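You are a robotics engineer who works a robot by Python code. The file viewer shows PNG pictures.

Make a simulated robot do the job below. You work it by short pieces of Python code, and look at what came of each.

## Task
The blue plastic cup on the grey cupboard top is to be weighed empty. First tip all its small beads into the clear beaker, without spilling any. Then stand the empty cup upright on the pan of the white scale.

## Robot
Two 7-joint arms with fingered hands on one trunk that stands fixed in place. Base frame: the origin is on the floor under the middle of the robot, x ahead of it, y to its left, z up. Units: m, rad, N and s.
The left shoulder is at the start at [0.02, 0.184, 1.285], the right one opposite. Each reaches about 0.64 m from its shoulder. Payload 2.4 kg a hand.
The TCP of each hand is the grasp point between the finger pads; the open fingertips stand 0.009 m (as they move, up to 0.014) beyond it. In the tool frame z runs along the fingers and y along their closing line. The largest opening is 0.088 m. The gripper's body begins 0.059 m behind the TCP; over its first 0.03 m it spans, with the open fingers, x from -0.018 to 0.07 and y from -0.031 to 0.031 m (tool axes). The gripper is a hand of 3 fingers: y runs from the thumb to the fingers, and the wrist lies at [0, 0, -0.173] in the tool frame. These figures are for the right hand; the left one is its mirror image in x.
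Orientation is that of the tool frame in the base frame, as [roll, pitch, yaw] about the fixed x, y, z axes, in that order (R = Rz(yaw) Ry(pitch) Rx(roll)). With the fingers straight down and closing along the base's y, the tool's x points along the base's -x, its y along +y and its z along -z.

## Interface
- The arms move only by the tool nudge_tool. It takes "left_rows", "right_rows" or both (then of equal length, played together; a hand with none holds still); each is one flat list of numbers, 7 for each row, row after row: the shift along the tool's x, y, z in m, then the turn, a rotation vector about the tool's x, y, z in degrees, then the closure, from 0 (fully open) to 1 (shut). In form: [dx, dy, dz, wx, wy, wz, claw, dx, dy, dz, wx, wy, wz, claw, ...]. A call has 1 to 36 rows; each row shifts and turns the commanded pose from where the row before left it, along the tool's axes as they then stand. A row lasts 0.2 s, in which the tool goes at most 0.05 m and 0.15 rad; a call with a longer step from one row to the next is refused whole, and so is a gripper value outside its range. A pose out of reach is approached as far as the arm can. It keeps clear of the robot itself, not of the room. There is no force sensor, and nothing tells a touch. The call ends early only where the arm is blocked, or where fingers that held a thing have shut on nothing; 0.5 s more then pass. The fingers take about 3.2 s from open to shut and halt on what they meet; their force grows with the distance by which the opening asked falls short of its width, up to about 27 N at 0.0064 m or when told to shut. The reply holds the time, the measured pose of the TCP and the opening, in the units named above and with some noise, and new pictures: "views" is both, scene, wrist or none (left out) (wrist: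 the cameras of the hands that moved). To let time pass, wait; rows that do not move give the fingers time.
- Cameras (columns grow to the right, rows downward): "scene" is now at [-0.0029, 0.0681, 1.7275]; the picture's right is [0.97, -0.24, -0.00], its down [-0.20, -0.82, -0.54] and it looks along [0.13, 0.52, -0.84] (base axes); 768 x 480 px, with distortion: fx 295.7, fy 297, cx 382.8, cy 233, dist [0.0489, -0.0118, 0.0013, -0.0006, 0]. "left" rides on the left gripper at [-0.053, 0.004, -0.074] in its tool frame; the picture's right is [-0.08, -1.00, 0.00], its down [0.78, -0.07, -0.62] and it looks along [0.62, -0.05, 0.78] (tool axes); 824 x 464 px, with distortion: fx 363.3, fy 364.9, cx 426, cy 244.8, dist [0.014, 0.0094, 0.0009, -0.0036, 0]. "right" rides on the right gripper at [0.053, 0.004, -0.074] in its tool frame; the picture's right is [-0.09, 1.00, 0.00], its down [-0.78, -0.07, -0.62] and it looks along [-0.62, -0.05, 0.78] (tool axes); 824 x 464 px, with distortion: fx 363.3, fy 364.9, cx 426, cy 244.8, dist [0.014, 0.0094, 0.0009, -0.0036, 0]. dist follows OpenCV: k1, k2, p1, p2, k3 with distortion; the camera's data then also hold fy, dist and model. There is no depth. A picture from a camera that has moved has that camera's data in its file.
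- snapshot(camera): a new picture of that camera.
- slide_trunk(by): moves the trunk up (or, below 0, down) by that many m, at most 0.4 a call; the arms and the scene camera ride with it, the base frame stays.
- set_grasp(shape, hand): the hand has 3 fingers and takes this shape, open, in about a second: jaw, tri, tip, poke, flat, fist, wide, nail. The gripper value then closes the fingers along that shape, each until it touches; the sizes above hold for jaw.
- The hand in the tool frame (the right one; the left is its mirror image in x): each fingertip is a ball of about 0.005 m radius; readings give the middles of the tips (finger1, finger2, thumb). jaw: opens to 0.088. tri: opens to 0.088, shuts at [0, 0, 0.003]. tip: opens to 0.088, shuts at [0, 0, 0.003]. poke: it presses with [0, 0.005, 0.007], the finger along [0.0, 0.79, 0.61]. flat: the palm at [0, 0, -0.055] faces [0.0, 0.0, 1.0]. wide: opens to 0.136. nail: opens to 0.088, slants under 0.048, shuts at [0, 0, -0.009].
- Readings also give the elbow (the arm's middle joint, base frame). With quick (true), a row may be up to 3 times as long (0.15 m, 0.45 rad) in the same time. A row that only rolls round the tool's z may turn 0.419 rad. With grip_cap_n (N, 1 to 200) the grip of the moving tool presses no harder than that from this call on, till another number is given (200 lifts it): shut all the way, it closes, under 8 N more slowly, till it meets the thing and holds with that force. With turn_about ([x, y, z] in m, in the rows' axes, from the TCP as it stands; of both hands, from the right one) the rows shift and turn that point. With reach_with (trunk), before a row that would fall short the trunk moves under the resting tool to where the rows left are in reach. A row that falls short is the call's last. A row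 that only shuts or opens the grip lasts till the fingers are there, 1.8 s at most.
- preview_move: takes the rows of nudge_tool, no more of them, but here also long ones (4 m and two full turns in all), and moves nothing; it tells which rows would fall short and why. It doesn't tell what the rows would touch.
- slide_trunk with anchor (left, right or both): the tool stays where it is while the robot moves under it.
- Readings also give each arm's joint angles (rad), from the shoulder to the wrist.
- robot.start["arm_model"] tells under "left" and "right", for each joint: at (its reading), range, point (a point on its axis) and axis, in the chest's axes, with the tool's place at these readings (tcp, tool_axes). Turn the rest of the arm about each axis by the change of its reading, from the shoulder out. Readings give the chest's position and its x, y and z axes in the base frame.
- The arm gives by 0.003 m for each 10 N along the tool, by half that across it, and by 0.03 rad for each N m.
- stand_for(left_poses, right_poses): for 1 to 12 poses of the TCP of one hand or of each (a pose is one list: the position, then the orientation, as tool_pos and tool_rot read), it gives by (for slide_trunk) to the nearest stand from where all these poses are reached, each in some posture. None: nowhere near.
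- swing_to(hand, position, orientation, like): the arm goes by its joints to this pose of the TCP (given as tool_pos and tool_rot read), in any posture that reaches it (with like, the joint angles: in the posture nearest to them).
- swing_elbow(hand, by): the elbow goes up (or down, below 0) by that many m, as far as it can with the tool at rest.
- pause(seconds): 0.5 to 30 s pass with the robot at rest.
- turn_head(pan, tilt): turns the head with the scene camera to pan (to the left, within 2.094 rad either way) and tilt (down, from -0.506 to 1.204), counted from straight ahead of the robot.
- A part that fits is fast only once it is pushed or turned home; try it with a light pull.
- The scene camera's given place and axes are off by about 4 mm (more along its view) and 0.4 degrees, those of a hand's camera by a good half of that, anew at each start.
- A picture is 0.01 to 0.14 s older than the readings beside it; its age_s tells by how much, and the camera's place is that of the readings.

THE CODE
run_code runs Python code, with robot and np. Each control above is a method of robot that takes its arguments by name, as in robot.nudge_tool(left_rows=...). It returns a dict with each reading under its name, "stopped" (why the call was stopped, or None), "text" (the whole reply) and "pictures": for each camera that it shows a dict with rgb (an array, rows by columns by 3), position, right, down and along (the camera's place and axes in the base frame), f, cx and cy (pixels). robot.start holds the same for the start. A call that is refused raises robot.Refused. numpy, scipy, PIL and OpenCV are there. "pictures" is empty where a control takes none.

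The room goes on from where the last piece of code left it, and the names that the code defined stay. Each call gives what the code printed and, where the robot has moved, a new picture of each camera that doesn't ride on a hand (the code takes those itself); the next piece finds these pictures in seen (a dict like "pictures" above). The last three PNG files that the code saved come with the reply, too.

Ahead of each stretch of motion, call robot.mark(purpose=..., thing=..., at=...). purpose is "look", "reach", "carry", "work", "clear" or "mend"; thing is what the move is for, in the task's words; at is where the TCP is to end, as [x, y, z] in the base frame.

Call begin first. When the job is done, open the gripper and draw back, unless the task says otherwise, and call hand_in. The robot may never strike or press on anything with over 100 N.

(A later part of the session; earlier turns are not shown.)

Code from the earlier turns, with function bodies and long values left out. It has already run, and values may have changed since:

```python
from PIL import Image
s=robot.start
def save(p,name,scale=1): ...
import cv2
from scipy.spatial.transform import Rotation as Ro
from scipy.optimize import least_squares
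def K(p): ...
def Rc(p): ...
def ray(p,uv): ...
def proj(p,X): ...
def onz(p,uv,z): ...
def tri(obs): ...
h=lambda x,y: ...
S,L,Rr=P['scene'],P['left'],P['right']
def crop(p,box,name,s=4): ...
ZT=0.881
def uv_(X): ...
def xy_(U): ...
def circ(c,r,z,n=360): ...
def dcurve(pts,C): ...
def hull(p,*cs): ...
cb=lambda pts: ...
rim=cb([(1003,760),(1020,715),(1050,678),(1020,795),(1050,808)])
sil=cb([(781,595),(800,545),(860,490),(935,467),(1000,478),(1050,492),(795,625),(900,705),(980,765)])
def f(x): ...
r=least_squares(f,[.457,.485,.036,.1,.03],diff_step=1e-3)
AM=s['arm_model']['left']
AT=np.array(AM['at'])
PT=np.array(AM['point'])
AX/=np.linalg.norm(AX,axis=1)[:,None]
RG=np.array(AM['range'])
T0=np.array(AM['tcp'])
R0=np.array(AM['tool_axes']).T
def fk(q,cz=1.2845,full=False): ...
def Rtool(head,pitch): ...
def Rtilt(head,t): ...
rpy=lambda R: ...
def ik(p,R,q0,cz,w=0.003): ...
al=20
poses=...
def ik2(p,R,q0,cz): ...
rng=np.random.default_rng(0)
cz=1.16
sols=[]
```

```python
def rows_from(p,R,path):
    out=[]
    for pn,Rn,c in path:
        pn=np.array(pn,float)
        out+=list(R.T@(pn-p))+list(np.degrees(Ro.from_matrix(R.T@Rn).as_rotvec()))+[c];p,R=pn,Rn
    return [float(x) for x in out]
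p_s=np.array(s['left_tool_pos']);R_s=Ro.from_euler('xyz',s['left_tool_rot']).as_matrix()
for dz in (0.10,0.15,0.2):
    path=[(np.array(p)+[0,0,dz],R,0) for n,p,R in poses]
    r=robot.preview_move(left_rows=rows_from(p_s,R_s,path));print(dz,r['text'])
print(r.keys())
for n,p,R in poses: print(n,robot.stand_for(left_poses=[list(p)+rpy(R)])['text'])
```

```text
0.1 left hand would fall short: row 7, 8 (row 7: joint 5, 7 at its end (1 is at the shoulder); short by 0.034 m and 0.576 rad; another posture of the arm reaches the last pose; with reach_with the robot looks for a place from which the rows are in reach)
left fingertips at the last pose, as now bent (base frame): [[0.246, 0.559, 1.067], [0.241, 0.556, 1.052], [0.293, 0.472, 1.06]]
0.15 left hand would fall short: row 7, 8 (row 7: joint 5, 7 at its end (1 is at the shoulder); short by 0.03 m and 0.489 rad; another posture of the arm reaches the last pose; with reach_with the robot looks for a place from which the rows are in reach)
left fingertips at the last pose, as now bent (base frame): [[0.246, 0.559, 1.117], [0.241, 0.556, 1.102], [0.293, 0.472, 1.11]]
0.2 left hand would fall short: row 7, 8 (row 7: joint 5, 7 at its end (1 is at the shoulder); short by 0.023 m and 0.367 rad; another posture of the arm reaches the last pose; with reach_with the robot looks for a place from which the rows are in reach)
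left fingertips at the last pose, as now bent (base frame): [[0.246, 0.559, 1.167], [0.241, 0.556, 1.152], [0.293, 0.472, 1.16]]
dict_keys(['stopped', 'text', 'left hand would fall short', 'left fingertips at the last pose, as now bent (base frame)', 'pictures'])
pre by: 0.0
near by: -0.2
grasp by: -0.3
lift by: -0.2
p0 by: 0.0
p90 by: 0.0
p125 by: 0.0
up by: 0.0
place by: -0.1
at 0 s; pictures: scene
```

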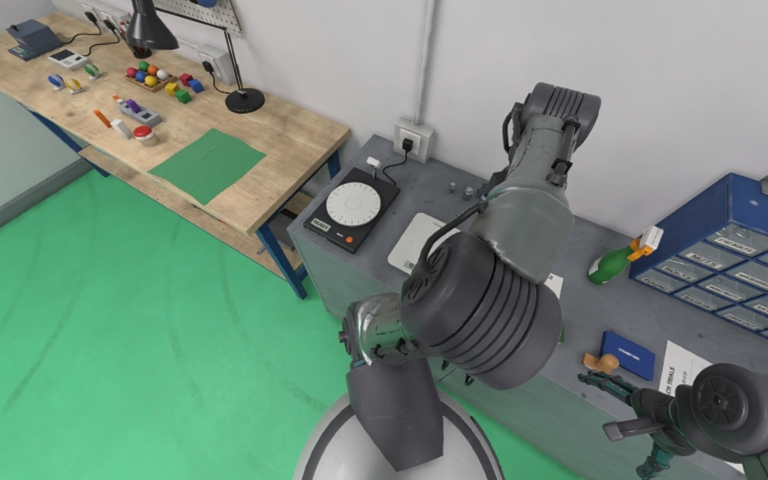

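```python
def swivel(q,cz):
    pts=fk(q,cz,True)[2];Sh,E,W=pts[1],pts[3],pts[5];n=(W-Sh)/np.linalg.norm(W-Sh)
    up=np.array([0,0,1.])-n*n[2];up/=np.linalg.norm(up);lf=np.cross(up,n);e=E-Sh
    return np.degrees(np.arctan2(e@lf,e@up))
def ik3(p,R,q0,cz,sw):
    def f(q):
        a,B=fk(q,cz);return np.r_[a-p,0.2*Ro.from_matrix(B@R.T).as_rotvec(),0.001*(swivel(q,cz)-sw)]
    r=least_squares(f,q0);return r.x
cz=1.145
for nm,p,R,q0 in [('pre',[.29,.49,1.07],Rtool(-5,al),[2.2,.46,-1.24,1.88,-1.05,1.69,2.32]),('grasp',[.457,.479,.937],Rtool(-5,al),[1.52,.53,-.63,.93,-.69,1.1,2.5])]+[('p125 h%d'%hd,[.32,.36,1.045],Rtilt(hd,125)@Rtool(hd,al),[1.45,-.26,-.89,2.29,.65,1.96,.61]) for hd in (30,15,0,-20)]:
    q=np.array(q0);print(nm)
    for sw in (-30,-10,10,30,50,70,90):
        q=ik3(np.array(p),R,q,cz,sw);print('  ',sw,q.round(2),fk(q,cz,True)[2][3].round(3))
```

```text
pre
   -30 [ 2.38  0.59 -1.2   1.73 -1.27  1.56  2.29] [0.155 0.337 1.273]
   -10 [ 2.67  0.69 -1.14  1.73 -1.48  1.29  2.24] [0.106 0.354 1.292]
   10 [ 2.99  0.8  -1.11  1.73 -1.7   1.01  2.24] [0.054 0.372 1.292]
   30 [ 3.34  0.91 -1.14  1.73 -1.98  0.75  2.34] [0.005 0.387 1.273]
   50 [ 3.75  1.   -1.25  1.73 -2.41  0.52  2.61] [-0.035  0.399  1.238]
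   70 [ 4.24  1.06 -1.43  1.73 -3.14  0.42  3.18] [-0.062  0.406  1.191]
   90 [ 4.78  1.07 -1.67  1.73 -3.87  0.52  3.75] [-0.072  0.407  1.137]
grasp
   -30 [ 1.59  0.64 -0.5   0.86 -0.95  1.09  2.5 ] [0.205 0.337 1.126]
   -10 [ 1.66  0.77 -0.23  0.86 -1.22  0.95  2.41] [0.189 0.355 1.135]
   10 [ 1.67  0.91  0.08  0.86 -1.51  0.8   2.37] [0.17  0.372 1.135]
   30 [ 1.61  1.05  0.46  0.86 -1.84  0.65  2.39] [0.15  0.385 1.126]
   50 [ 1.4   1.15  0.96  0.86 -2.26  0.52  2.52] [0.132 0.394 1.111]
   70 [ 1.06  1.19  1.6   0.87 -2.82  0.43  2.79] [0.118 0.397 1.091]
   90 [ 0.72  1.15  2.23  0.87 -3.46  0.43  3.15] [0.109 0.394 1.067]
p125 h30
   -30 [ 1.95 -0.2  -0.38  2.31  0.86  1.67 -0.05] [0.249 0.146 1.209]
   -10 [ 2.03  0.1  -0.21  2.31  0.69  1.9  -0.29] [0.244 0.212 1.228]
   10 [ 2.07  0.4  -0.05  2.31  0.45  2.08 -0.59] [0.225 0.279 1.228]
   30 [ 2.06  0.71  0.12  2.31  0.13  2.18 -0.96] [0.194 0.338 1.209]
   50 [ 1.95  1.01  0.37  2.31 -0.21  2.16 -1.36] [0.155 0.382 1.173]
   70 [ 1.5   1.26  0.94  2.32 -0.51  2.05 -1.72] [0.112 0.405 1.124]
   90 [ 0.43  1.27  2.14  2.32 -0.74  1.85 -2.01] [0.071 0.406 1.068]
p125 h15
   -30 [ 1.93  0.01 -0.44  2.37  0.46  1.97 -0.03] [0.252 0.198 1.207]
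   -10 [ 2.04  0.3  -0.3   2.37  0.2   2.08 -0.38] [0.233 0.263 1.226]
   10 [ 2.13  0.6  -0.18  2.37 -0.1   2.1  -0.76] [0.198 0.324 1.226]
   30 [ 2.18  0.91 -0.06  2.37 -0.38  2.02 -1.12] [0.154 0.375 1.207]
   50 [ 2.17  1.23  0.11  2.37 -0.6   1.86 -1.44] [0.104 0.408 1.171]
   70 [ 1.19  1.5   1.23  2.37 -0.76  1.65 -1.7 ] [0.055 0.421 1.122]
   90 [-0.43  1.27  3.    2.37 -0.86  1.41 -1.93] [0.012 0.412 1.067]
p125 h0
   -30 [ 1.95  0.24 -0.54  2.33 -0.05  2.16 -0.17] [0.242 0.253 1.208]
   -10 [ 2.1   0.51 -0.44  2.33 -0.37  2.09 -0.55] [0.207 0.31  1.228]
   10 [ 2.25  0.79 -0.37  2.33 -0.62  1.94 -0.87] [0.16  0.361 1.228]
   30 [ 2.44  1.08 -0.36  2.33 -0.8   1.72 -1.13] [0.106 0.4   1.208]
   50 [ 2.86  1.37 -0.59  2.33 -0.92  1.47 -1.35] [0.05  0.421 1.172]
   70 [ 4.85  1.41 -2.4   2.33 -0.99  1.2  -1.54] [0.001 0.423 1.123]
   90 [ 5.4   1.13 -2.77  2.33 -1.    0.92 -1.75] [-0.036  0.405  1.067]
p125 h-20
   -30 [ 1.99  0.45 -0.67  2.16 -0.67  2.18 -0.33] [0.219 0.302 1.212]
   -10 [ 2.2   0.69 -0.6   2.16 -0.94  1.95 -0.58] [0.175 0.347 1.231]
   10 [ 2.44  0.93 -0.59  2.16 -1.12  1.68 -0.75] [0.121 0.385 1.231]
   30 [ 2.81  1.17 -0.73  2.16 -1.27  1.39 -0.86] [0.064 0.411 1.212]
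   50 [ 3.65  1.34 -1.35  2.16 -1.39  1.08 -0.95] [0.01  0.423 1.175]
   70 [ 4.77  1.26 -2.25  2.16 -1.5   0.76 -1.  ] [-0.034  0.418  1.126]
   90 [ 5.26  1.03 -2.52  2.16 -1.65  0.45 -0.99] [-0.062  0.398  1.07 ]
at 0 s; pictures: none, as the robot has not moved
```

```python
pre=np.array([.30,.475,1.10]);Rpre=Rtool(-8,20)
qpre=ik3(pre,Rpre,np.array([2.38,.59,-1.2,1.73,-1.27,1.56,2.29]),1.155,-15);print(qpre)
robot.mark(purpose='reach',thing='blue plastic cup',at=list(pre))
r=robot.slide_trunk(by=-0.13);print(r['text'])
P1={c:robot.snapshot(camera=c)['pictures'][c] for c in ['scene','left','right']}
r=robot.swing_to(hand='left',position=list(pre),orientation=rpy(Rpre),like=list(qpre));print(r['text'])
P2={c:robot.snapshot(camera=c)['pictures'][c] for c in ['scene','left','right']}
save(P2['left'],'a.png',2);save(P2['right'],'b.png',2);crop(P2['scene'],(340,120,660,380),'c.png',4)
```

```text
[ 2.6204  0.5854 -1.1498  1.7513 -1.464   1.3691  2.2916]
t: 2.2
left_tool_pos: [0.2337, 0.2868, 1.2185]
left_tool_rot: [-3.141, -0.001, -3.141]
left_grip_width: 0.088
left_shape: jaw
left_fingertips: [[-0.0074, 0.0485, 0.0029], [0.0085, 0.0487, 0.0028], [0.0003, -0.0502, 0.0028]]
left_joint angles: [2.958, -0.326, -0.84, 1.754, 0.354, -1.513, 0.719]
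left_elbow: [0.0785, 0.1239, 1.3799]
right_tool_pos: [0.2746, 0.0127, 1.1584]
right_tool_rot: [-3.142, 0.0, -3.14]
right_grip_width: 0.088
right_shape: jaw
right_fingertips: [[0.009, 0.0494, 0.0039], [-0.0082, 0.0479, 0.0042], [0.0001, -0.0491, 0.0025]]
right_joint angles: [2.663, 0.009, 0.941, 1.543, -0.4, -1.328, -0.59]
right_elbow: [0.146, -0.1674, 1.3619]
trunk travel left (down, up): [-0.368, 0.462]
chest position: [0.0006, 0.0004, 1.155]
chest axes: [[1.0, 0.0, -0.0002], [0.0, 1.0, 0.0], [0.0002, 0.0, 1.0]]
head pan, tilt: [1.33, 1.005]
t: 5.5
left_tool_pos: [0.3004, 0.4751, 1.0999]
left_tool_rot: [-3.141, 1.222, 3.001]
left_grip_width: 0.088
left_shape: jaw
left_fingertips: [[-0.0074, 0.0485, 0.0029], [0.0085, 0.0487, 0.0028], [0.0003, -0.0502, 0.0028]]
left_joint angles: [2.625, 0.586, -1.152, 1.751, -1.47, 1.368, 2.292]
left_elbow: [0.122, 0.3366, 1.3107]
right_tool_pos: [0.2763, 0.0132, 1.1561]
right_tool_rot: [-3.142, 0.0, -3.14]
right_grip_width: 0.088
right_shape: jaw
right_fingertips: [[0.009, 0.0494, 0.0039], [-0.0082, 0.0479, 0.0042], [0.0001, -0.0491, 0.0025]]
right_joint angles: [2.662, 0.009, 0.941, 1.545, -0.4, -1.326, -0.59]
right_elbow: [0.146, -0.1674, 1.3619]
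trunk travel left (down, up): [-0.368, 0.462]
chest position: [0.0006, 0.0006, 1.155]
chest axes: [[1.0, 0.0, -0.0002], [0.0, 1.0, -0.0002], [0.0002, 0.0002, 1.0]]
head pan, tilt: [1.33, 1.005]
at 5 s; pictures: scene, a.png, b.png, c.png
```

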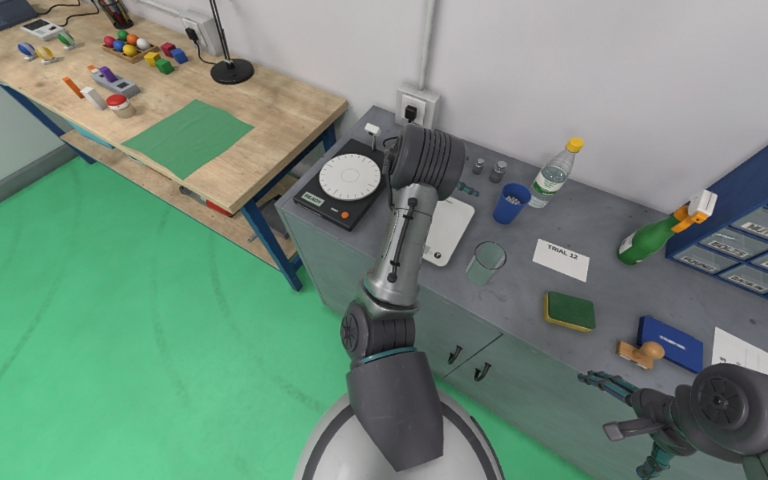

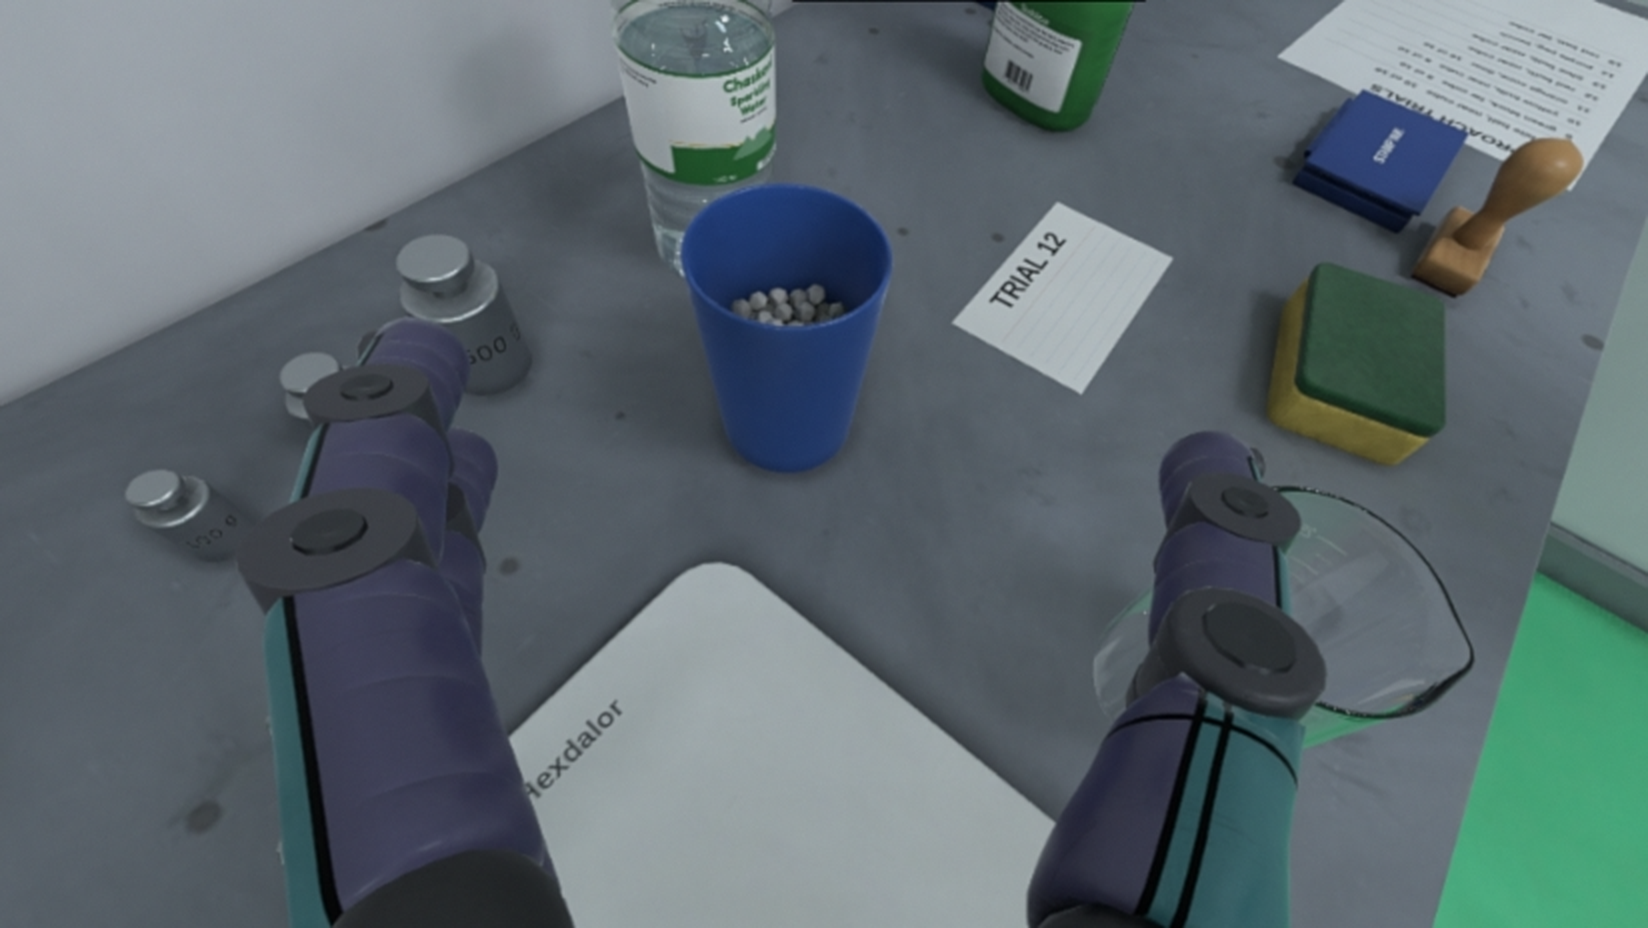

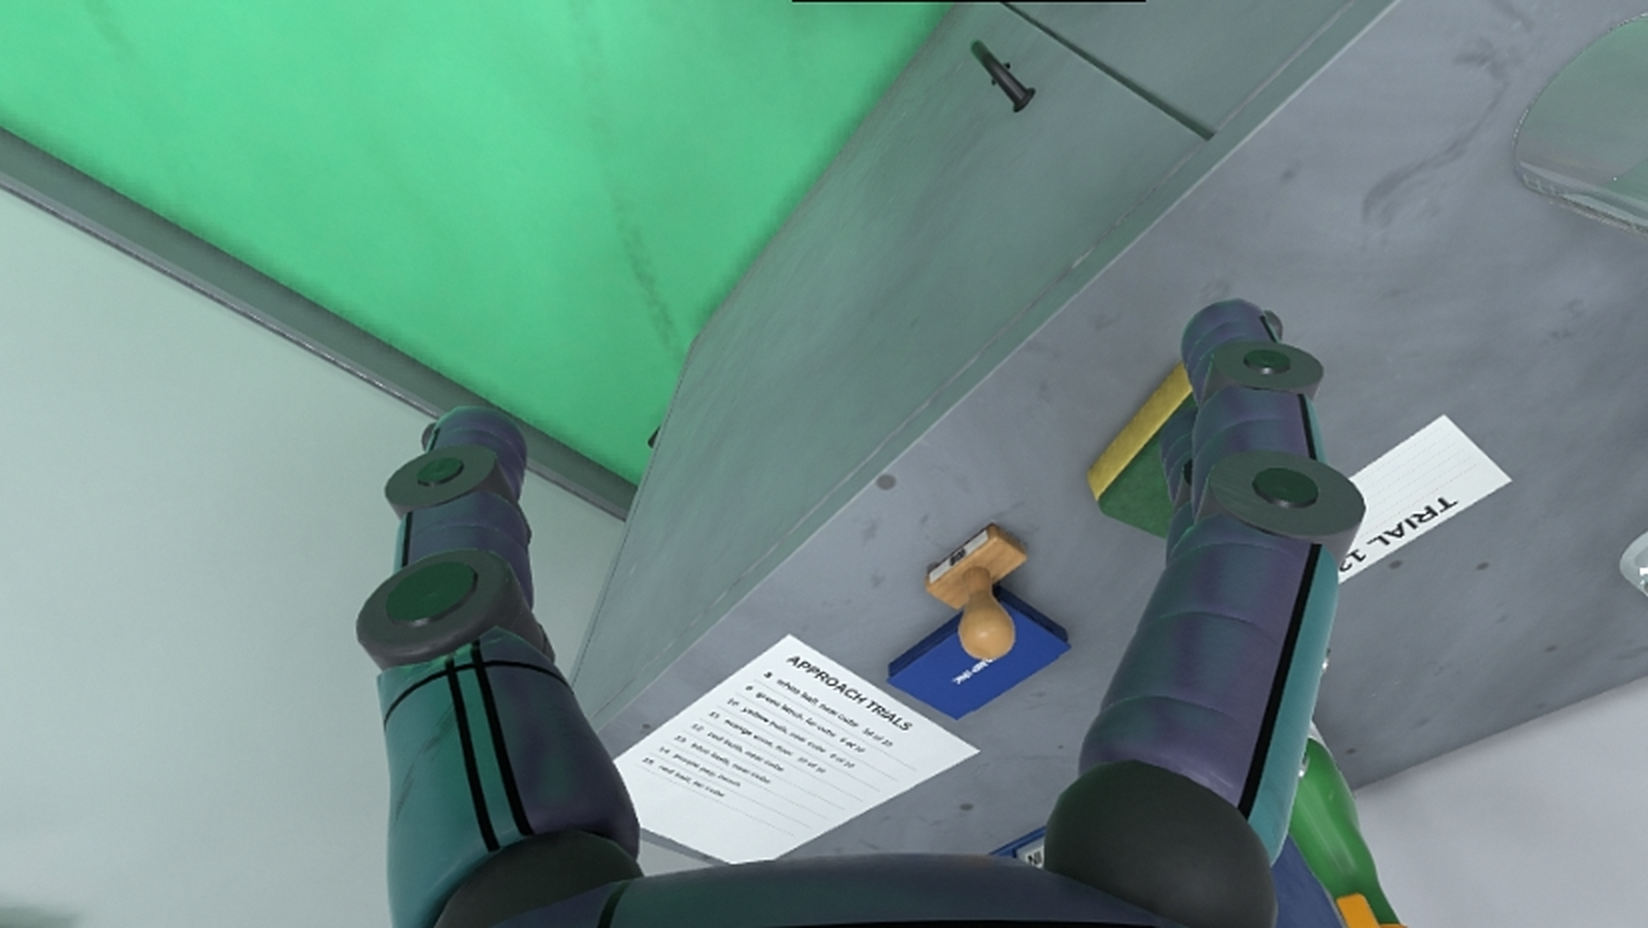

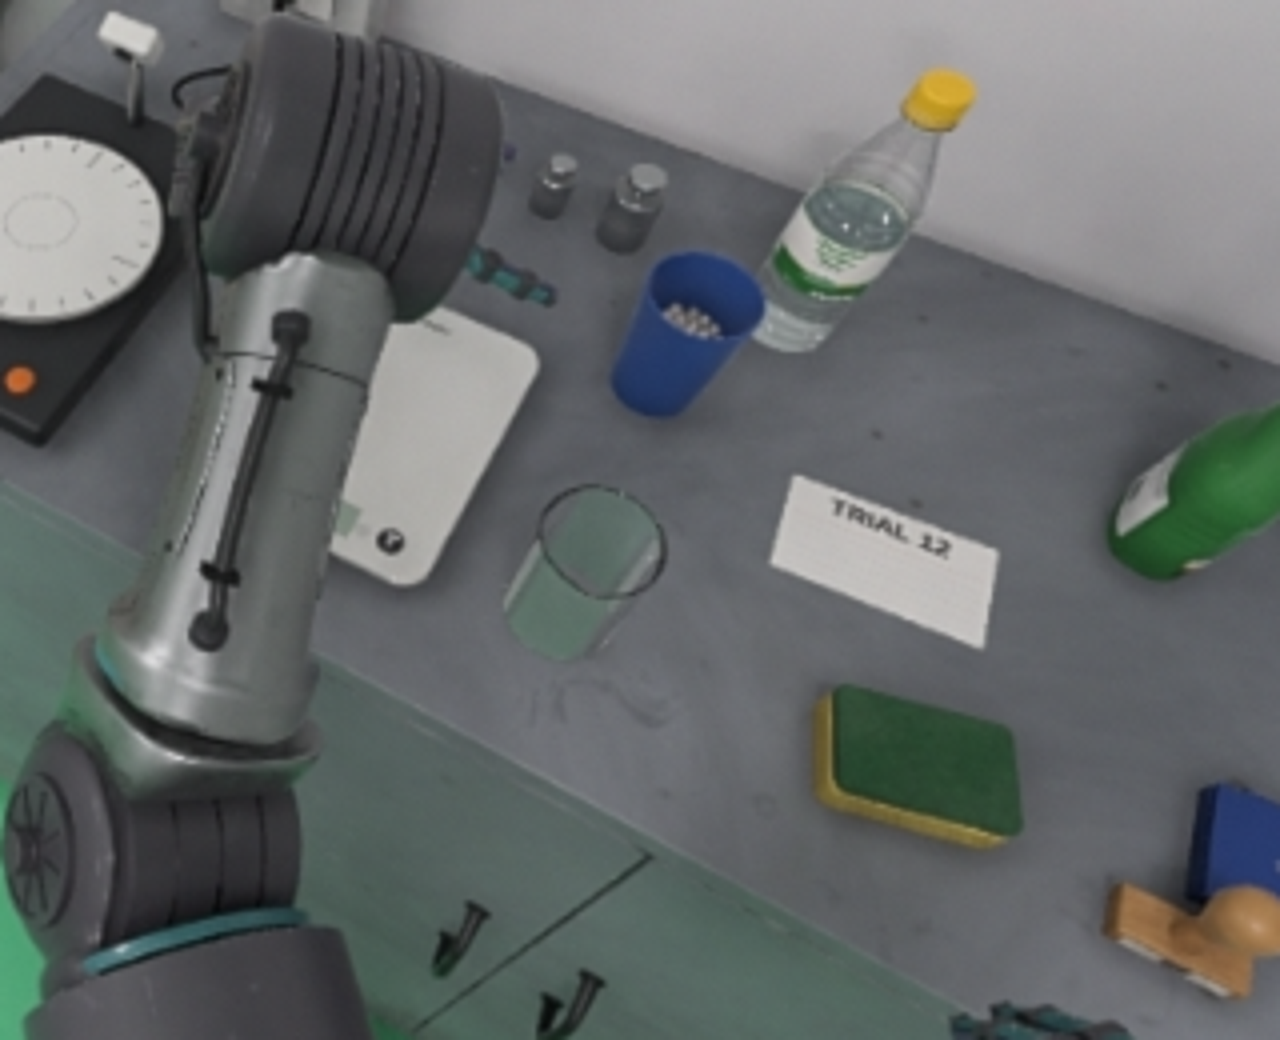

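```python
S2,L2,R2=P2['scene'],P2['left'],P2['right']
cs=lambda x,y:(340+(x+.5)/4-.5,120+(y+.5)/4-.5)
obs={'cardTL':[(L2,h(952,322)),(R2,h(1512,479)),(S2,cs(794,475)),(Rr,h(1382,368))],
'cardBL':[(L2,h(1081,393)),(R2,h(1444,415)),(S2,cs(769,563)),(Rr,h(1322,310))],
'cardTR':[(L2,h(1058,202)),(S2,cs(1000,551))],'cardBR':[(L2,h(1172,258)),(S2,cs(983,649))],
'spotA':[(L2,h(903,232)),(R2,h(1483,566)),(S2,cs(877,434)),(Rr,h(1367,447))],
'spotB':[(L2,h(998,237)),(R2,h(1396,565)),(S2,cs(916,502))],
'spotC':[(L2,h(1592,341)),(R2,h(886,482)),(Rr,h(879,370)),(S,h(1168,792))],
'paper':[(L2,h(1279,56)),(R2,h(980,750)),(Rr,h(961,628)),(S,h(1336,681))]}
for k,o in obs.items(): print(k,tri(o))
crop(L2,(320,80,470,250),'a.png',7)
crop(L2,(530,220,760,400),'b.png',6)
save(P1['left'],'c.png',2)
```

```text
cardTL (array([0.5154, 0.3811, 0.892 ]), [0.0044, 0.002, 0.0022, 0.0036])
cardBL (array([0.465 , 0.3233, 0.8925]), [0.0037, 0.0013, 0.0025, 0.0035])
cardTR (array([0.611 , 0.2978, 0.898 ]), [0.0007, 0.0007])
cardBR (array([0.5618, 0.2404, 0.8963]), [0.0012, 0.0012])
spotA (array([0.5877, 0.3971, 0.8914]), [0.0042, 0.0019, 0.0033, 0.0044])
spotB (array([0.5822, 0.342 , 0.8937]), [0.0029, 0.0036, 0.0023])
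spotC (array([0.4851, 0.0145, 0.8939]), [0.0045, 0.0015, 0.0037, 0.0007])
paper (array([0.7735, 0.0778, 0.8936]), [0.0065, 0.0032, 0.0046, 0.0014])
at 5 s; pictures: a.png, b.png, c.png
```

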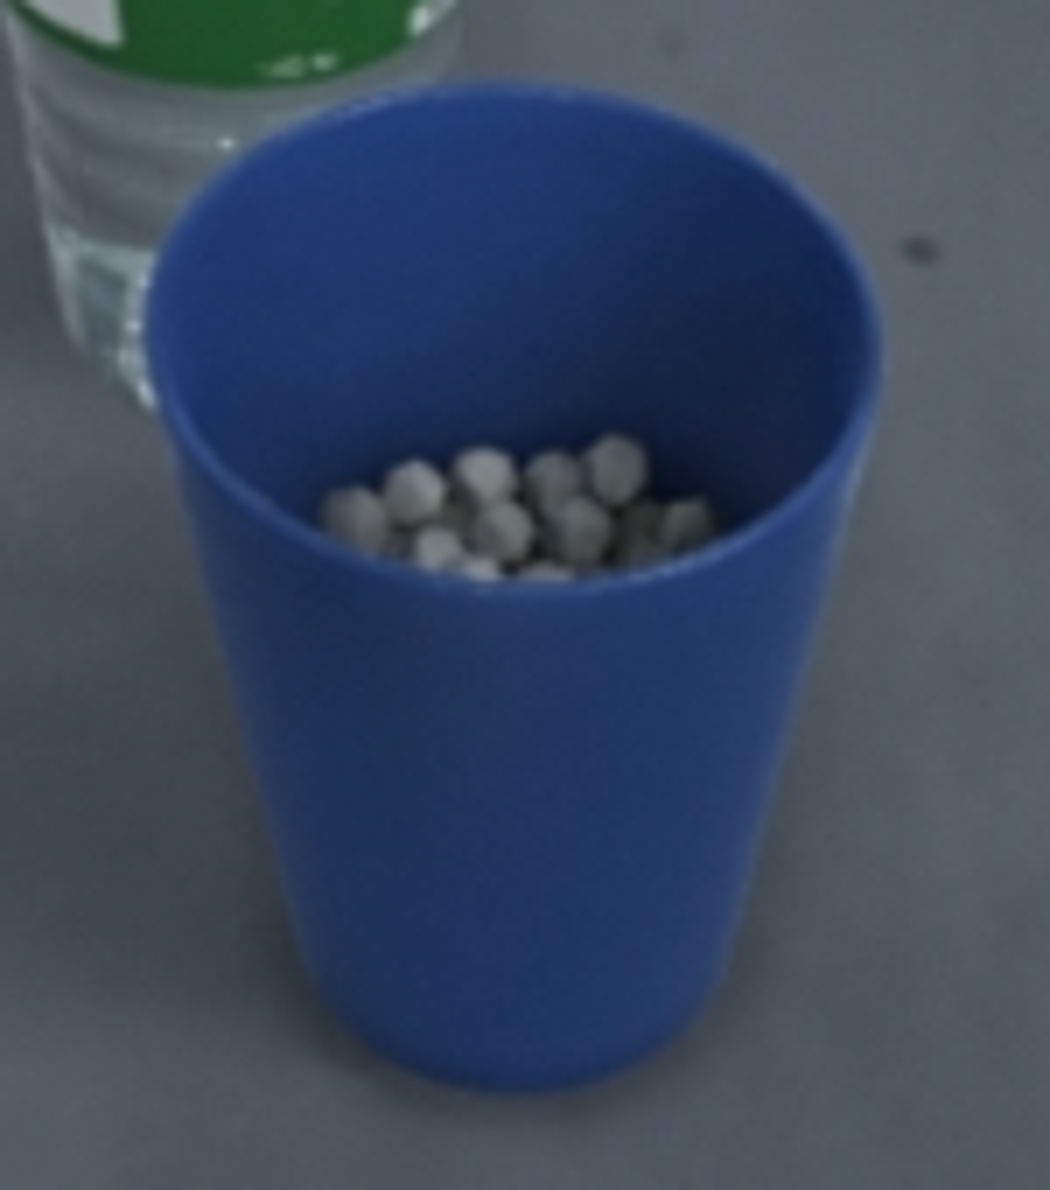

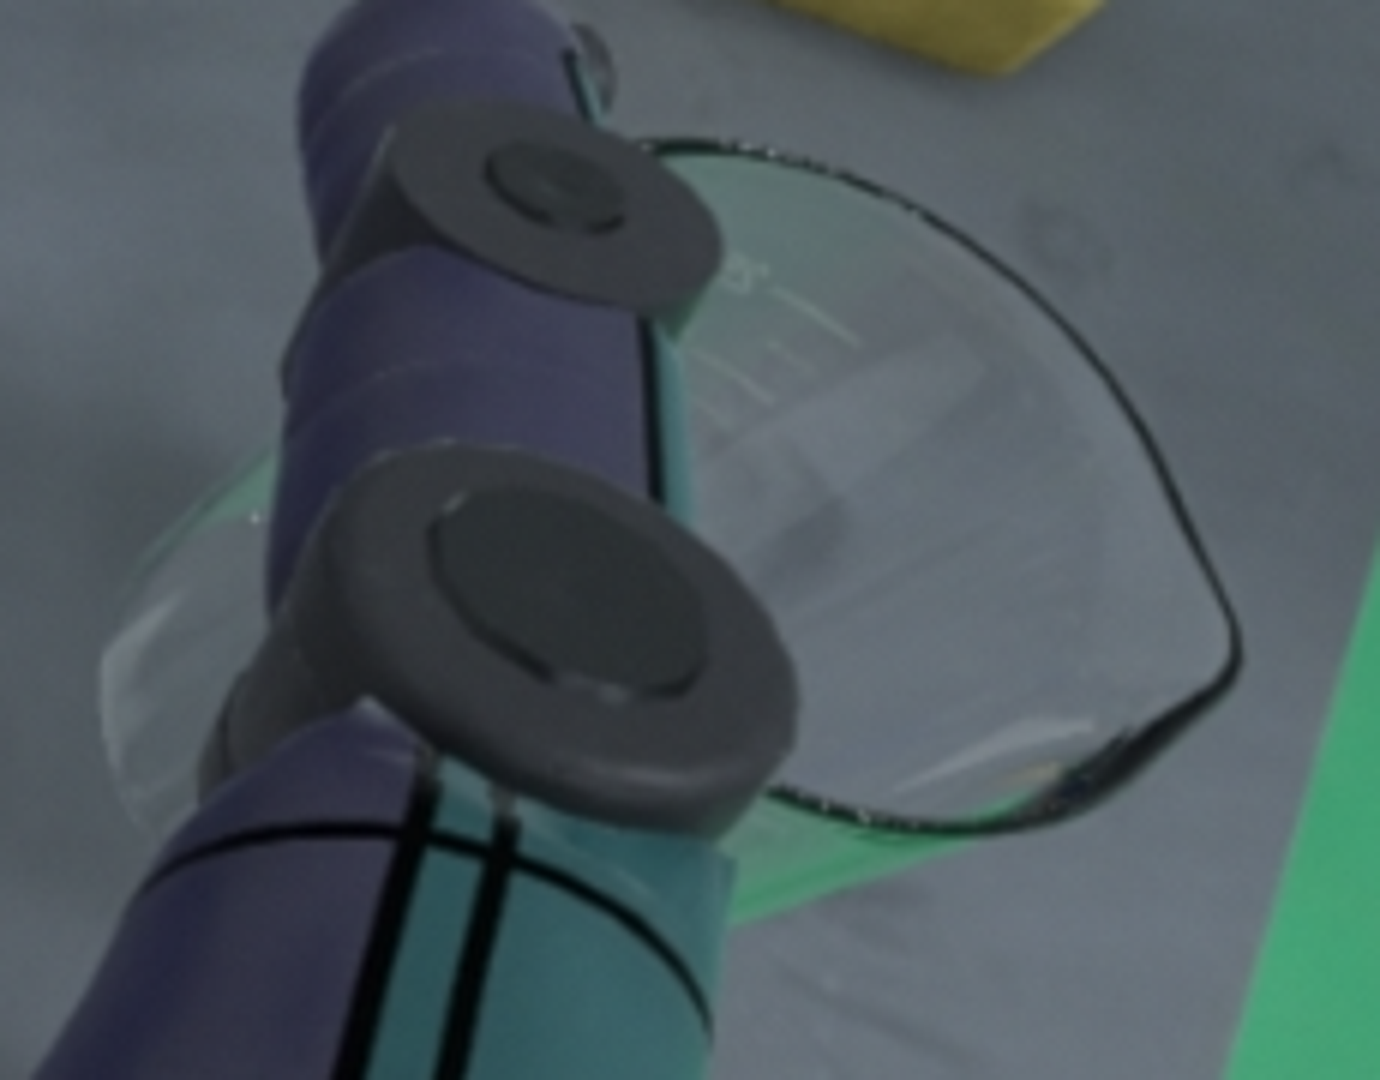

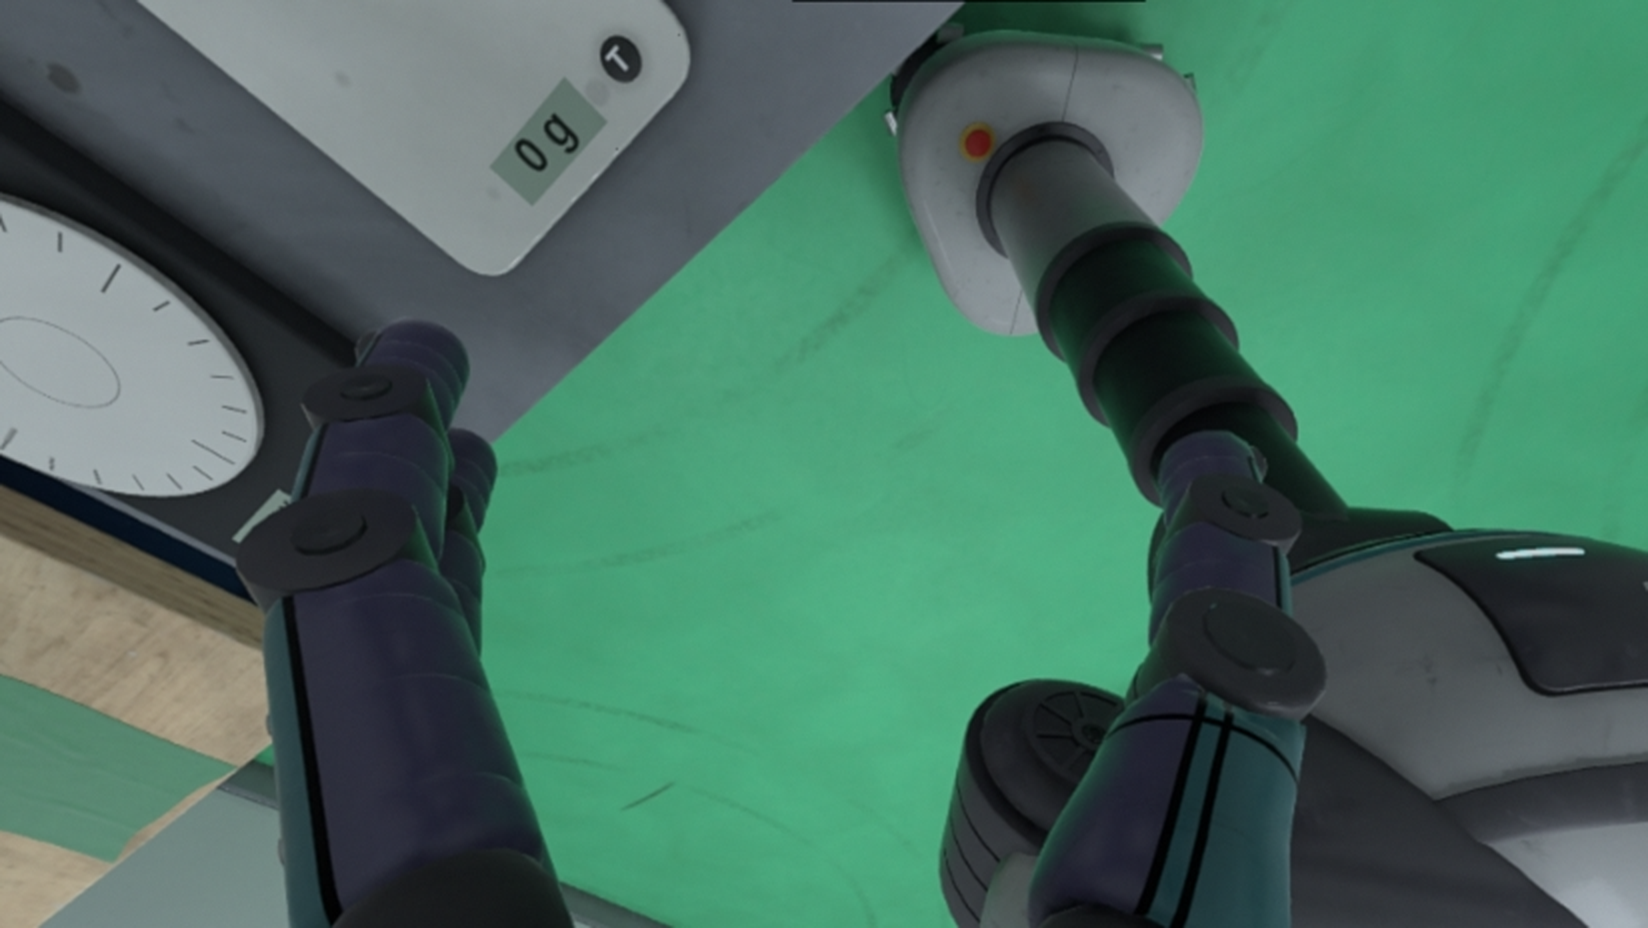

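```python
L1,S1=P1['left'],P1['scene']
views={'S':(S,'s'),'S1':(S1,'s'),'S2':(S2,'s'),'L':(L,'l'),'L1':(L1,'l'),'L2':(L2,'l'),'R':(Rr,'r'),'R2':(R2,'r')}
nameof={id(v[0]):k for k,v in views.items()}
pts={k:('top',[(nameof[id(p)],uv) for p,uv in o]) for k,o in obs.items()}
pts['T']=('scale',[('L',h(676,21)),('L1',h(620,59)),('S2',cs(390,541))])
pts['dispc']=('scale',[('L',h(634,37)),('L1',h(566,77)),('S2',cs(363,510))])
pts['disp2']=('scale',[('L',h(602,142)),('L1',h(532,206))])
pts['zero']=('scale',[('L',h(604,99)),('L1',h(531,156)),('S',h(822,531))])
pts['farcorner']=('scale',[('L2',h(718,562)),('S2',cs(537,356))])
pts['spotD']=('top',[('L',h(249,41)),('L1',h(63,78))])
pts['button']=(None,[('S',h(699,480)),('L',h(455,336)),('S2',cs(20,380))])
pts['dial']=(None,[('S',h(707,406)),('L',h(226,269)),('S2',cs(41,221))])
pts['w500']=(None,[('L2',h(434,257)),('S2',cs(648,177))])
ca=lambda P_:[(320+(x+.5)/7-.5,80+(y+.5)/7-.5) for x,y in P_]
cb2=lambda P_:[(530+(x+.5)/6-.5,220+(y+.5)/6-.5) for x,y in P_]
CS=lambda P_:[cs(*q) for q in P_]; H=lambda P_:[h(*q) for q in P_]
curves=[('cup','rim','L2',ca([(145,320),(185,205),(300,120),(490,80),(700,122),(830,220),(884,350),(840,470),(700,566),(530,596),(350,566),(200,462)])),
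('cup','sil','L2',ca([(185,530),(240,750),(298,950),(370,1048),(520,1093),(670,1045),(735,960),(795,740),(850,510)])),
('cup','rim','R',cb([(1003,760),(1020,715),(1050,678),(1020,795),(1050,808)])),
('cup','sil','R',cb([(781,595),(800,545),(860,490),(935,467),(1000,478),(1050,492),(795,625),(900,705),(980,765)])),
('cup','sil','S2',CS([(695,252),(745,270),(766,305),(722,368),(655,416),(611,380),(630,325),(655,268)])),
('bk','rim','L2',cb2([(650,148),(700,145),(800,162),(920,212),(1030,290),(780,792),(860,817),(950,829)])),
('bk','sil','L2',cb2([(265,452),(160,545),(100,680),(115,780),(150,840),(745,922),(880,878)])),
('bk','rim','R',cb([(666,265),(1030,35),(1046,90),(1020,170),(965,240),(880,310),(750,348),(690,327)])),
('bk','sil','R',cb([(456,160),(480,85),(540,10),(462,220),(560,272),(640,308)])),
('bk','sil','R2',H([(1513,155),(1535,95),(1600,35),(1530,188),(1600,218)])),
('bk','rim','S2',CS([(595,486),(645,508),(665,550),(645,587),(610,597),(540,527),(556,497)])),
('bk','sil','S2',CS([(503,610),(520,643),(558,660),(595,646)]))]
def adj(p,m,e=None):
    R=Rc(p);pos=np.array(p['position'])+R@m[:3];R=R@Ro.from_rotvec(m[3:]).as_matrix()
    if e is not None: pos=pos+e[:3];R=R@Ro.from_rotvec(e[3:]).as_matrix()
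    q=dict(p);q.update(position=pos,right=R[:,0],down=R[:,1],along=R[:,2]);return q
from scipy.spatial import ConvexHull
def dconv(P_,C):
    eq=ConvexHull(C).equations;return (np.array(P_)@eq[:,:2].T+eq[:,2]).max(1)
def BA():
    vk=list(views);pk=list(pts)
    x0=np.r_[np.zeros(18),np.zeros(6*len(vk)),.89,.908,[.452,.47,.037,.1,.028],[.315,.327,.037,.095,.035],np.concatenate([tri([(views[v][0],uv) for v,uv in pts[k][1]])[0] for k in pk])]
    def un(x):
        M=dict(zip('slr',x[:18].reshape(3,6)));E=x[18:18+6*len(vk)].reshape(-1,6);y=x[18+6*len(vk):]
        return M,E,y[0],y[1],y[2:7],y[7:12],y[12:].reshape(-1,3)
    def f(x,verb=False):
        M,E,zt,zs,cup,bk,X=un(x);V={k:adj(views[k][0],M[views[k][1]],E[i]) for i,k in enumerate(vk)}
        o=[M['s']/[.0025,.0025,.004,.004,.004,.004],M['l']/([.0015]*3+[.0025]*3),M['r']/([.0015]*3+[.0025]*3),(E/([.0005]*3+[.001]*3)).ravel()]
        for k,Xk in zip(pk,X):
            pl,ob=pts[k]
            if pl: o.append([(Xk[2]-(zt if pl=='top' else zs))/.0003])
            for v,uv in ob:
                o.append((proj(V[v],Xk)[0]-uv)/.5)
                if verb and np.abs(o[-1]).max()>1.5: print(k,v,o[-1]*.5)
        for ob,kind,v,P_ in curves:
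            c=cup if ob=='cup' else bk
            top=circ(c,c[2],zt+c[3],120)
            C=top if kind=='rim' else np.vstack([top if ob=='cup' else circ(c,c[4],zt+c[3],120),circ(c,c[4],zt+.002,120)])
            o.append(dconv(P_,proj(V[v],C))/.7)
            if verb: print(ob,kind,v,(o[-1]*.7).round(1))
        return np.concatenate(o)
    r=least_squares(f,x0,x_scale=.003,loss='soft_l1',f_scale=2,max_nfev=25);f(r.x,True)
    M,E,zt,zs,cup,bk,X=un(r.x);print(M,'\nzt',zt,'zs',zs,'\ncup',cup,'\nbk',bk)
    return M,zt,zs,cup,bk,dict(zip(pk,X)),{k:adj(views[k][0],M[views[k][1]],E[i]) for i,k in enumerate(vk)}
M,ZT,ZS,cup,bk,XP,V=BA()
for v,uv in [('L1',h(490,275)),('L1',h(690,60)),('L2',h(718,562)),('S',h(838,425)),('L1',h(566,77)),('L1',h(620,59))]: print(uv_(onz(V[v],uv,ZS)))
```

```text
cup rim L2 [-0.4  0.1  0.1  0.2  0.1 -0.4 -0.  -0.1 -0.   0.2  0.5 -0.3]
cup sil L2 [ 0.6  1.   0.3 -0.4 -0.6 -0.3  0.8  1.   0.2]
cup rim R [ 0.1 -0.3 -0.4 -0.2 -0.2]
cup sil R [ 0.   0.5  0.7 -0.4 -0.5 -0.5 -0.4 -0.2 -0.2]
cup sil S2 [-0.1 -0.1  0.1 -0.1 -0.5 -0.1 -0.2 -0.5]
bk rim L2 [-0.2  0.  -0.   0.1  0.2  0.5 -0.1 -0.6]
bk sil L2 [-0.5  0.2  0.7  0.8 -0.4 -0.1  0.4]
bk rim R [ 0.6 -2.8 -0.2  0.9  0.5  0.7 -0.2  0.2]
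bk sil R [-0.3  0.7  1.4  0.2 -1.  -0.2]
bk sil R2 [-0.2  0.4 -0.6 -0.9  0.2]
bk rim S2 [ 0.3  0.3  0.1  0.1  0.6 -0.1  0.1]
bk sil S2 [ 0.   0.5  0.2 -1.1]
{'s': array([ 0.0001, -0.0002,  0.0045, -0.0004,  0.0016,  0.0021]), 'l': array([ 0.0013,  0.0006,  0.0005, -0.0063, -0.0007,  0.0009]), 'r': array([ 0.0009,  0.0006, -0.0019, -0.0028,  0.0023,  0.    ])} 
zt 0.8943023677618013 zs 0.9148130054986314 
cup [0.453  0.4721 0.037  0.1013 0.0291] 
bk [0.3148 0.3254 0.0348 0.096  0.0343]
[0.4135 0.2517 0.9148]
[0.412  0.0952 0.9148]
[0.6205 0.0922 0.9148]
[0.6227 0.2544 0.9148]
[0.4433 0.1434 0.9148]
[0.4322 0.119  0.9148]
at 5 s; pictures: none, as the robot has not moved
```

```python
HD=-8;Rg=Rtool(HD,20);fw=np.array([np.cos(np.radians(HD)),np.sin(np.radians(HD)),0])
pg=np.r_[cup[:2],ZT+.055]+.003*fw
cb_t=Rg.T@(np.r_[cup[:2],ZT]-pg);ca_t=Rg.T@np.array([0,0,1.])   # cup base centre and axis in the tool frame
def cup_pts(cb_t,ca_t,n=90,m=34):
    e1=np.cross([0,1.,0],ca_t);e1/=np.linalg.norm(e1);e2=np.cross(ca_t,e1);a=np.linspace(0,2*np.pi,n,endpoint=False)
    return np.vstack([cb_t+ca_t*cup[3]*t+(cup[4]+(cup[2]-cup[4])*t)*(np.outer(np.cos(a),e1)+np.outer(np.sin(a),e2)) for t in np.linspace(0,1,m)])
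def box(lo,hi,n=8):
    return np.array(np.meshgrid(*[np.linspace(a,b,n) for a,b in zip(lo,hi)])).reshape(3,-1).T
HAND=np.vstack([box([-.008,-.047,-.06],[.008,-.033,.012],12),box([-.018,.033,-.06],[.018,.047,.012]),box([-.018,-.033,-.12],[.018,.033,-.055]),box([-.072,-.016,-.1],[-.018,.02,-.059]),box([-.05,-.05,-.22],[.05,.05,-.115])])
def bk_dist(X):
    r=np.hypot(X[:,0]-bk[0],X[:,1]-bk[1]);return np.hypot(r-bk[2],np.maximum(X[:,2]-(ZT+bk[3]),0))-.001
def pour_pose(roll,back=.011,clr=.005,hd=HD):
    R=Rtool(hd,20)@Ro.from_rotvec([0,0,np.radians(roll)]).as_matrix()
    a=R@ca_t;d=np.r_[a[:2],0];d/=np.linalg.norm(d);t=np.arccos(a[2])
    lip=R@cb_t+a*cup[3]+cup[2]*(d*np.cos(t)-np.array([0,0,np.sin(t)]))
    X=cup_pts(cb_t,ca_t)@R.T;Hn=HAND@R.T
    z=.07
    while True:
        p=np.r_[bk[:2],ZT+bk[3]+z-.0005]-back*d-lip
        if bk_dist(X+p).min()<clr or bk_dist(Hn+p).min()<clr or z<-.008: break
        z-=.0005
    p=np.r_[bk[:2],ZT+bk[3]+z]-back*d-lip
    return p,R,dict(tilt=round(np.degrees(t),1),az=round(np.degrees(np.arctan2(d[1],d[0]))),lipz=round(z,4),cup=round(bk_dist(X+p).min(),4),hand=round(bk_dist(Hn+p).min(),4),low=round((X+p)[:,2].min(),3))
for ro in (30,45,60,75,90,105,120,135,145):
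    p,R,i=pour_pose(ro);print(ro,p,i)
def cur(r): return np.array(r['left_tool_pos']),Ro.from_euler('xyz',r['left_tool_rot']).as_matrix()
PC,RC=pre.copy(),Rpre.copy()
sc=xy_([.532,.173]);print('scale',sc)
path=[(pg-.07*fw+[0,0,.02],Rg,0),(pg,Rg,0),(pg+[0,0,.06],Rg,0)]+[pour_pose(ro)[:2]+(0,) for ro in (45,90,120,145,90,45)]+[(np.r_[sc,1.0],Rtool(15,20),0),(np.r_[sc,.97],Rtool(15,20),0),(np.r_[sc,1.0]-.08*Rtool(15,0)[:,2],Rtool(15,20),0)]
print(robot.preview_move(left_rows=rows_from(PC,RC,path))['text'])
```

```text
30 [0.3326 0.3882 1.0273] {'tilt': np.float64(28.2), 'az': -103, 'lipz': 0.0605, 'cup': np.float64(0.0116), 'hand': np.float64(0.0052), 'low': np.float64(0.965)}
45 [0.3368 0.3911 1.0325] {'tilt': np.float64(42.2), 'az': -106, 'lipz': 0.052, 'cup': np.float64(0.0205), 'hand': np.float64(0.0053), 'low': np.float64(0.972)}
60 [0.3404 0.3904 1.0316] {'tilt': np.float64(56.0), 'az': -109, 'lipz': 0.037, 'cup': np.float64(0.0195), 'hand': np.float64(0.0052), 'low': np.float64(0.977)}
75 [0.3433 0.3861 1.0213] {'tilt': np.float64(69.8), 'az': -113, 'lipz': 0.013, 'cup': np.float64(0.0052), 'hand': np.float64(0.0084), 'low': np.float64(0.976)}
90 [0.345  0.3788 1.0277] {'tilt': np.float64(83.3), 'az': -117, 'lipz': 0.007, 'cup': np.float64(0.0051), 'hand': np.float64(0.0132), 'low': np.float64(0.993)}
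105 [0.3452 0.369  1.0325] {'tilt': np.float64(96.4), 'az': -122, 'lipz': 0.0015, 'cup': np.float64(0.0051), 'hand': np.float64(0.0155), 'low': np.float64(0.992)}
120 [0.3438 0.3577 1.0354] {'tilt': np.float64(108.9), 'az': -129, 'lipz': -0.0035, 'cup': np.float64(0.0054), 'hand': np.float64(0.0168), 'low': np.float64(0.987)}
135 [0.3408 0.3461 1.0361] {'tilt': np.float64(120.5), 'az': -138, 'lipz': -0.008, 'cup': np.float64(0.0059), 'hand': np.float64(0.018), 'low': np.float64(0.982)}
145 [0.3379 0.339  1.0381] {'tilt': np.float64(127.3), 'az': -145, 'lipz': -0.008, 'cup': np.float64(0.0054), 'hand': np.float64(0.021), 'low': np.float64(0.982)}
scale [0.2539 0.4985]
every row is in reach
left fingertips at the last pose, as now bent (base frame): [[0.169, 0.527, 1.006], [0.164, 0.525, 0.991], [0.192, 0.43, 0.999]]
at 5 s; pictures: scene
```

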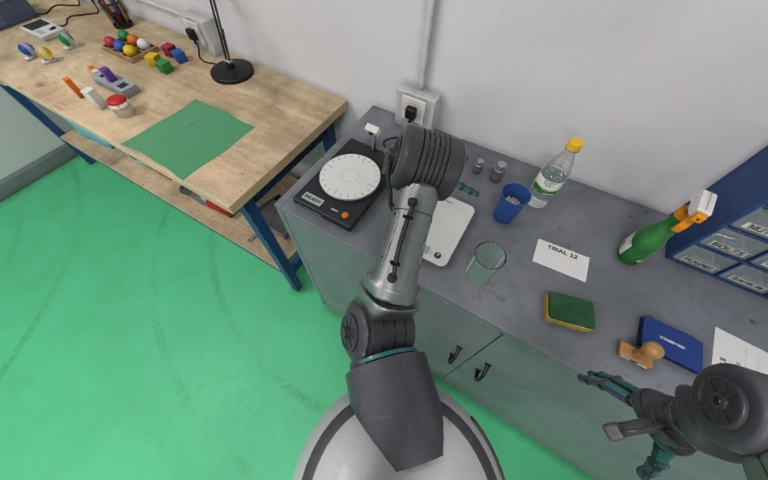

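```python
from scipy.spatial.transform import Slerp
def go(path,**kw):
    global PC,RC,last
    r=robot.nudge_tool(left_rows=rows_from(PC,RC,path),**kw);PC,RC=np.array(path[-1][0],float),path[-1][1];last=r
    p,R=cur(r);print('t',r['t'],'stopped',r['stopped'],'pos',p,'err',p-PC,np.degrees(Ro.from_matrix(R@RC.T).as_rotvec()).round(2),'w',r['left_grip_width'],'q',r['left_joint angles'],'elbow',r['left_elbow']);return r
def bez(Ps,t):
    Ps=[np.array(p,float) for p in Ps]
    while len(Ps)>1: Ps=[a+(b-a)*t for a,b in zip(Ps,Ps[1:])]
    return Ps[0]
ease=lambda t:t*t*(3-2*t)
def sl(A,B,t): return Ro.from_rotvec(t*Ro.from_matrix(B@A.T).as_rotvec()).as_matrix()@A
pg=np.r_[cup[:2],ZT+.053]+.003*fw
pn=pg-.07*fw+[0,0,.035]
robot.mark(purpose='reach',thing='blue plastic cup',at=list(pg))
n=9
r=go([(bez([PC,pg-.115*fw+[0,0,.065],pn],ease(i/n)),Rg,0) for i in range(1,n+1)],views='both')
L3=robot.snapshot(camera='left')['pictures']['left'];S3=r['pictures']['scene']
def overlay(p,m,cs_,name,sc=2,box_=None):
    q=adj(p,M[m]);im=cv2.resize(np.asarray(p['rgb']).astype(np.uint8),None,fx=sc,fy=sc,interpolation=cv2.INTER_CUBIC)
    for C in cs_:
        C=C[((C-q['position'])@q['along'])>.01]
        if len(C)==0: continue
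        for u in proj(q,C):
            if np.abs(u).max()<3000: cv2.circle(im,tuple(int(round((v+.5)*sc-.5)) for v in u),1,(255,60,0),-1)
    I=Image.fromarray(im)
    if box_: I=I.crop([b*sc for b in box_])
    I.save(name)
BKC=lambda:[circ(bk,bk[2],ZT+bk[3],50),circ(bk,bk[4],ZT,50)]
overlay(L3,'l',[circ(cup,cup[2],ZT+cup[3],80),circ(cup,cup[4],ZT+.002,80)]+BKC(),'a.png')
crop(S3,(340,120,660,380),'b.png',4)
```

```text
t 7.6 stopped None pos [0.3875 0.4816 0.9817] err [ 0.0009  0.0002 -0.0006] [ 0.09 -0.03  0.08] w 0.088 q [2.086, 0.848, -0.539, 1.311, -1.319, 1.126, 2.222] elbow [0.1624, 0.3739, 1.2086]
at 8 s; pictures: scene, a.png, b.png
```

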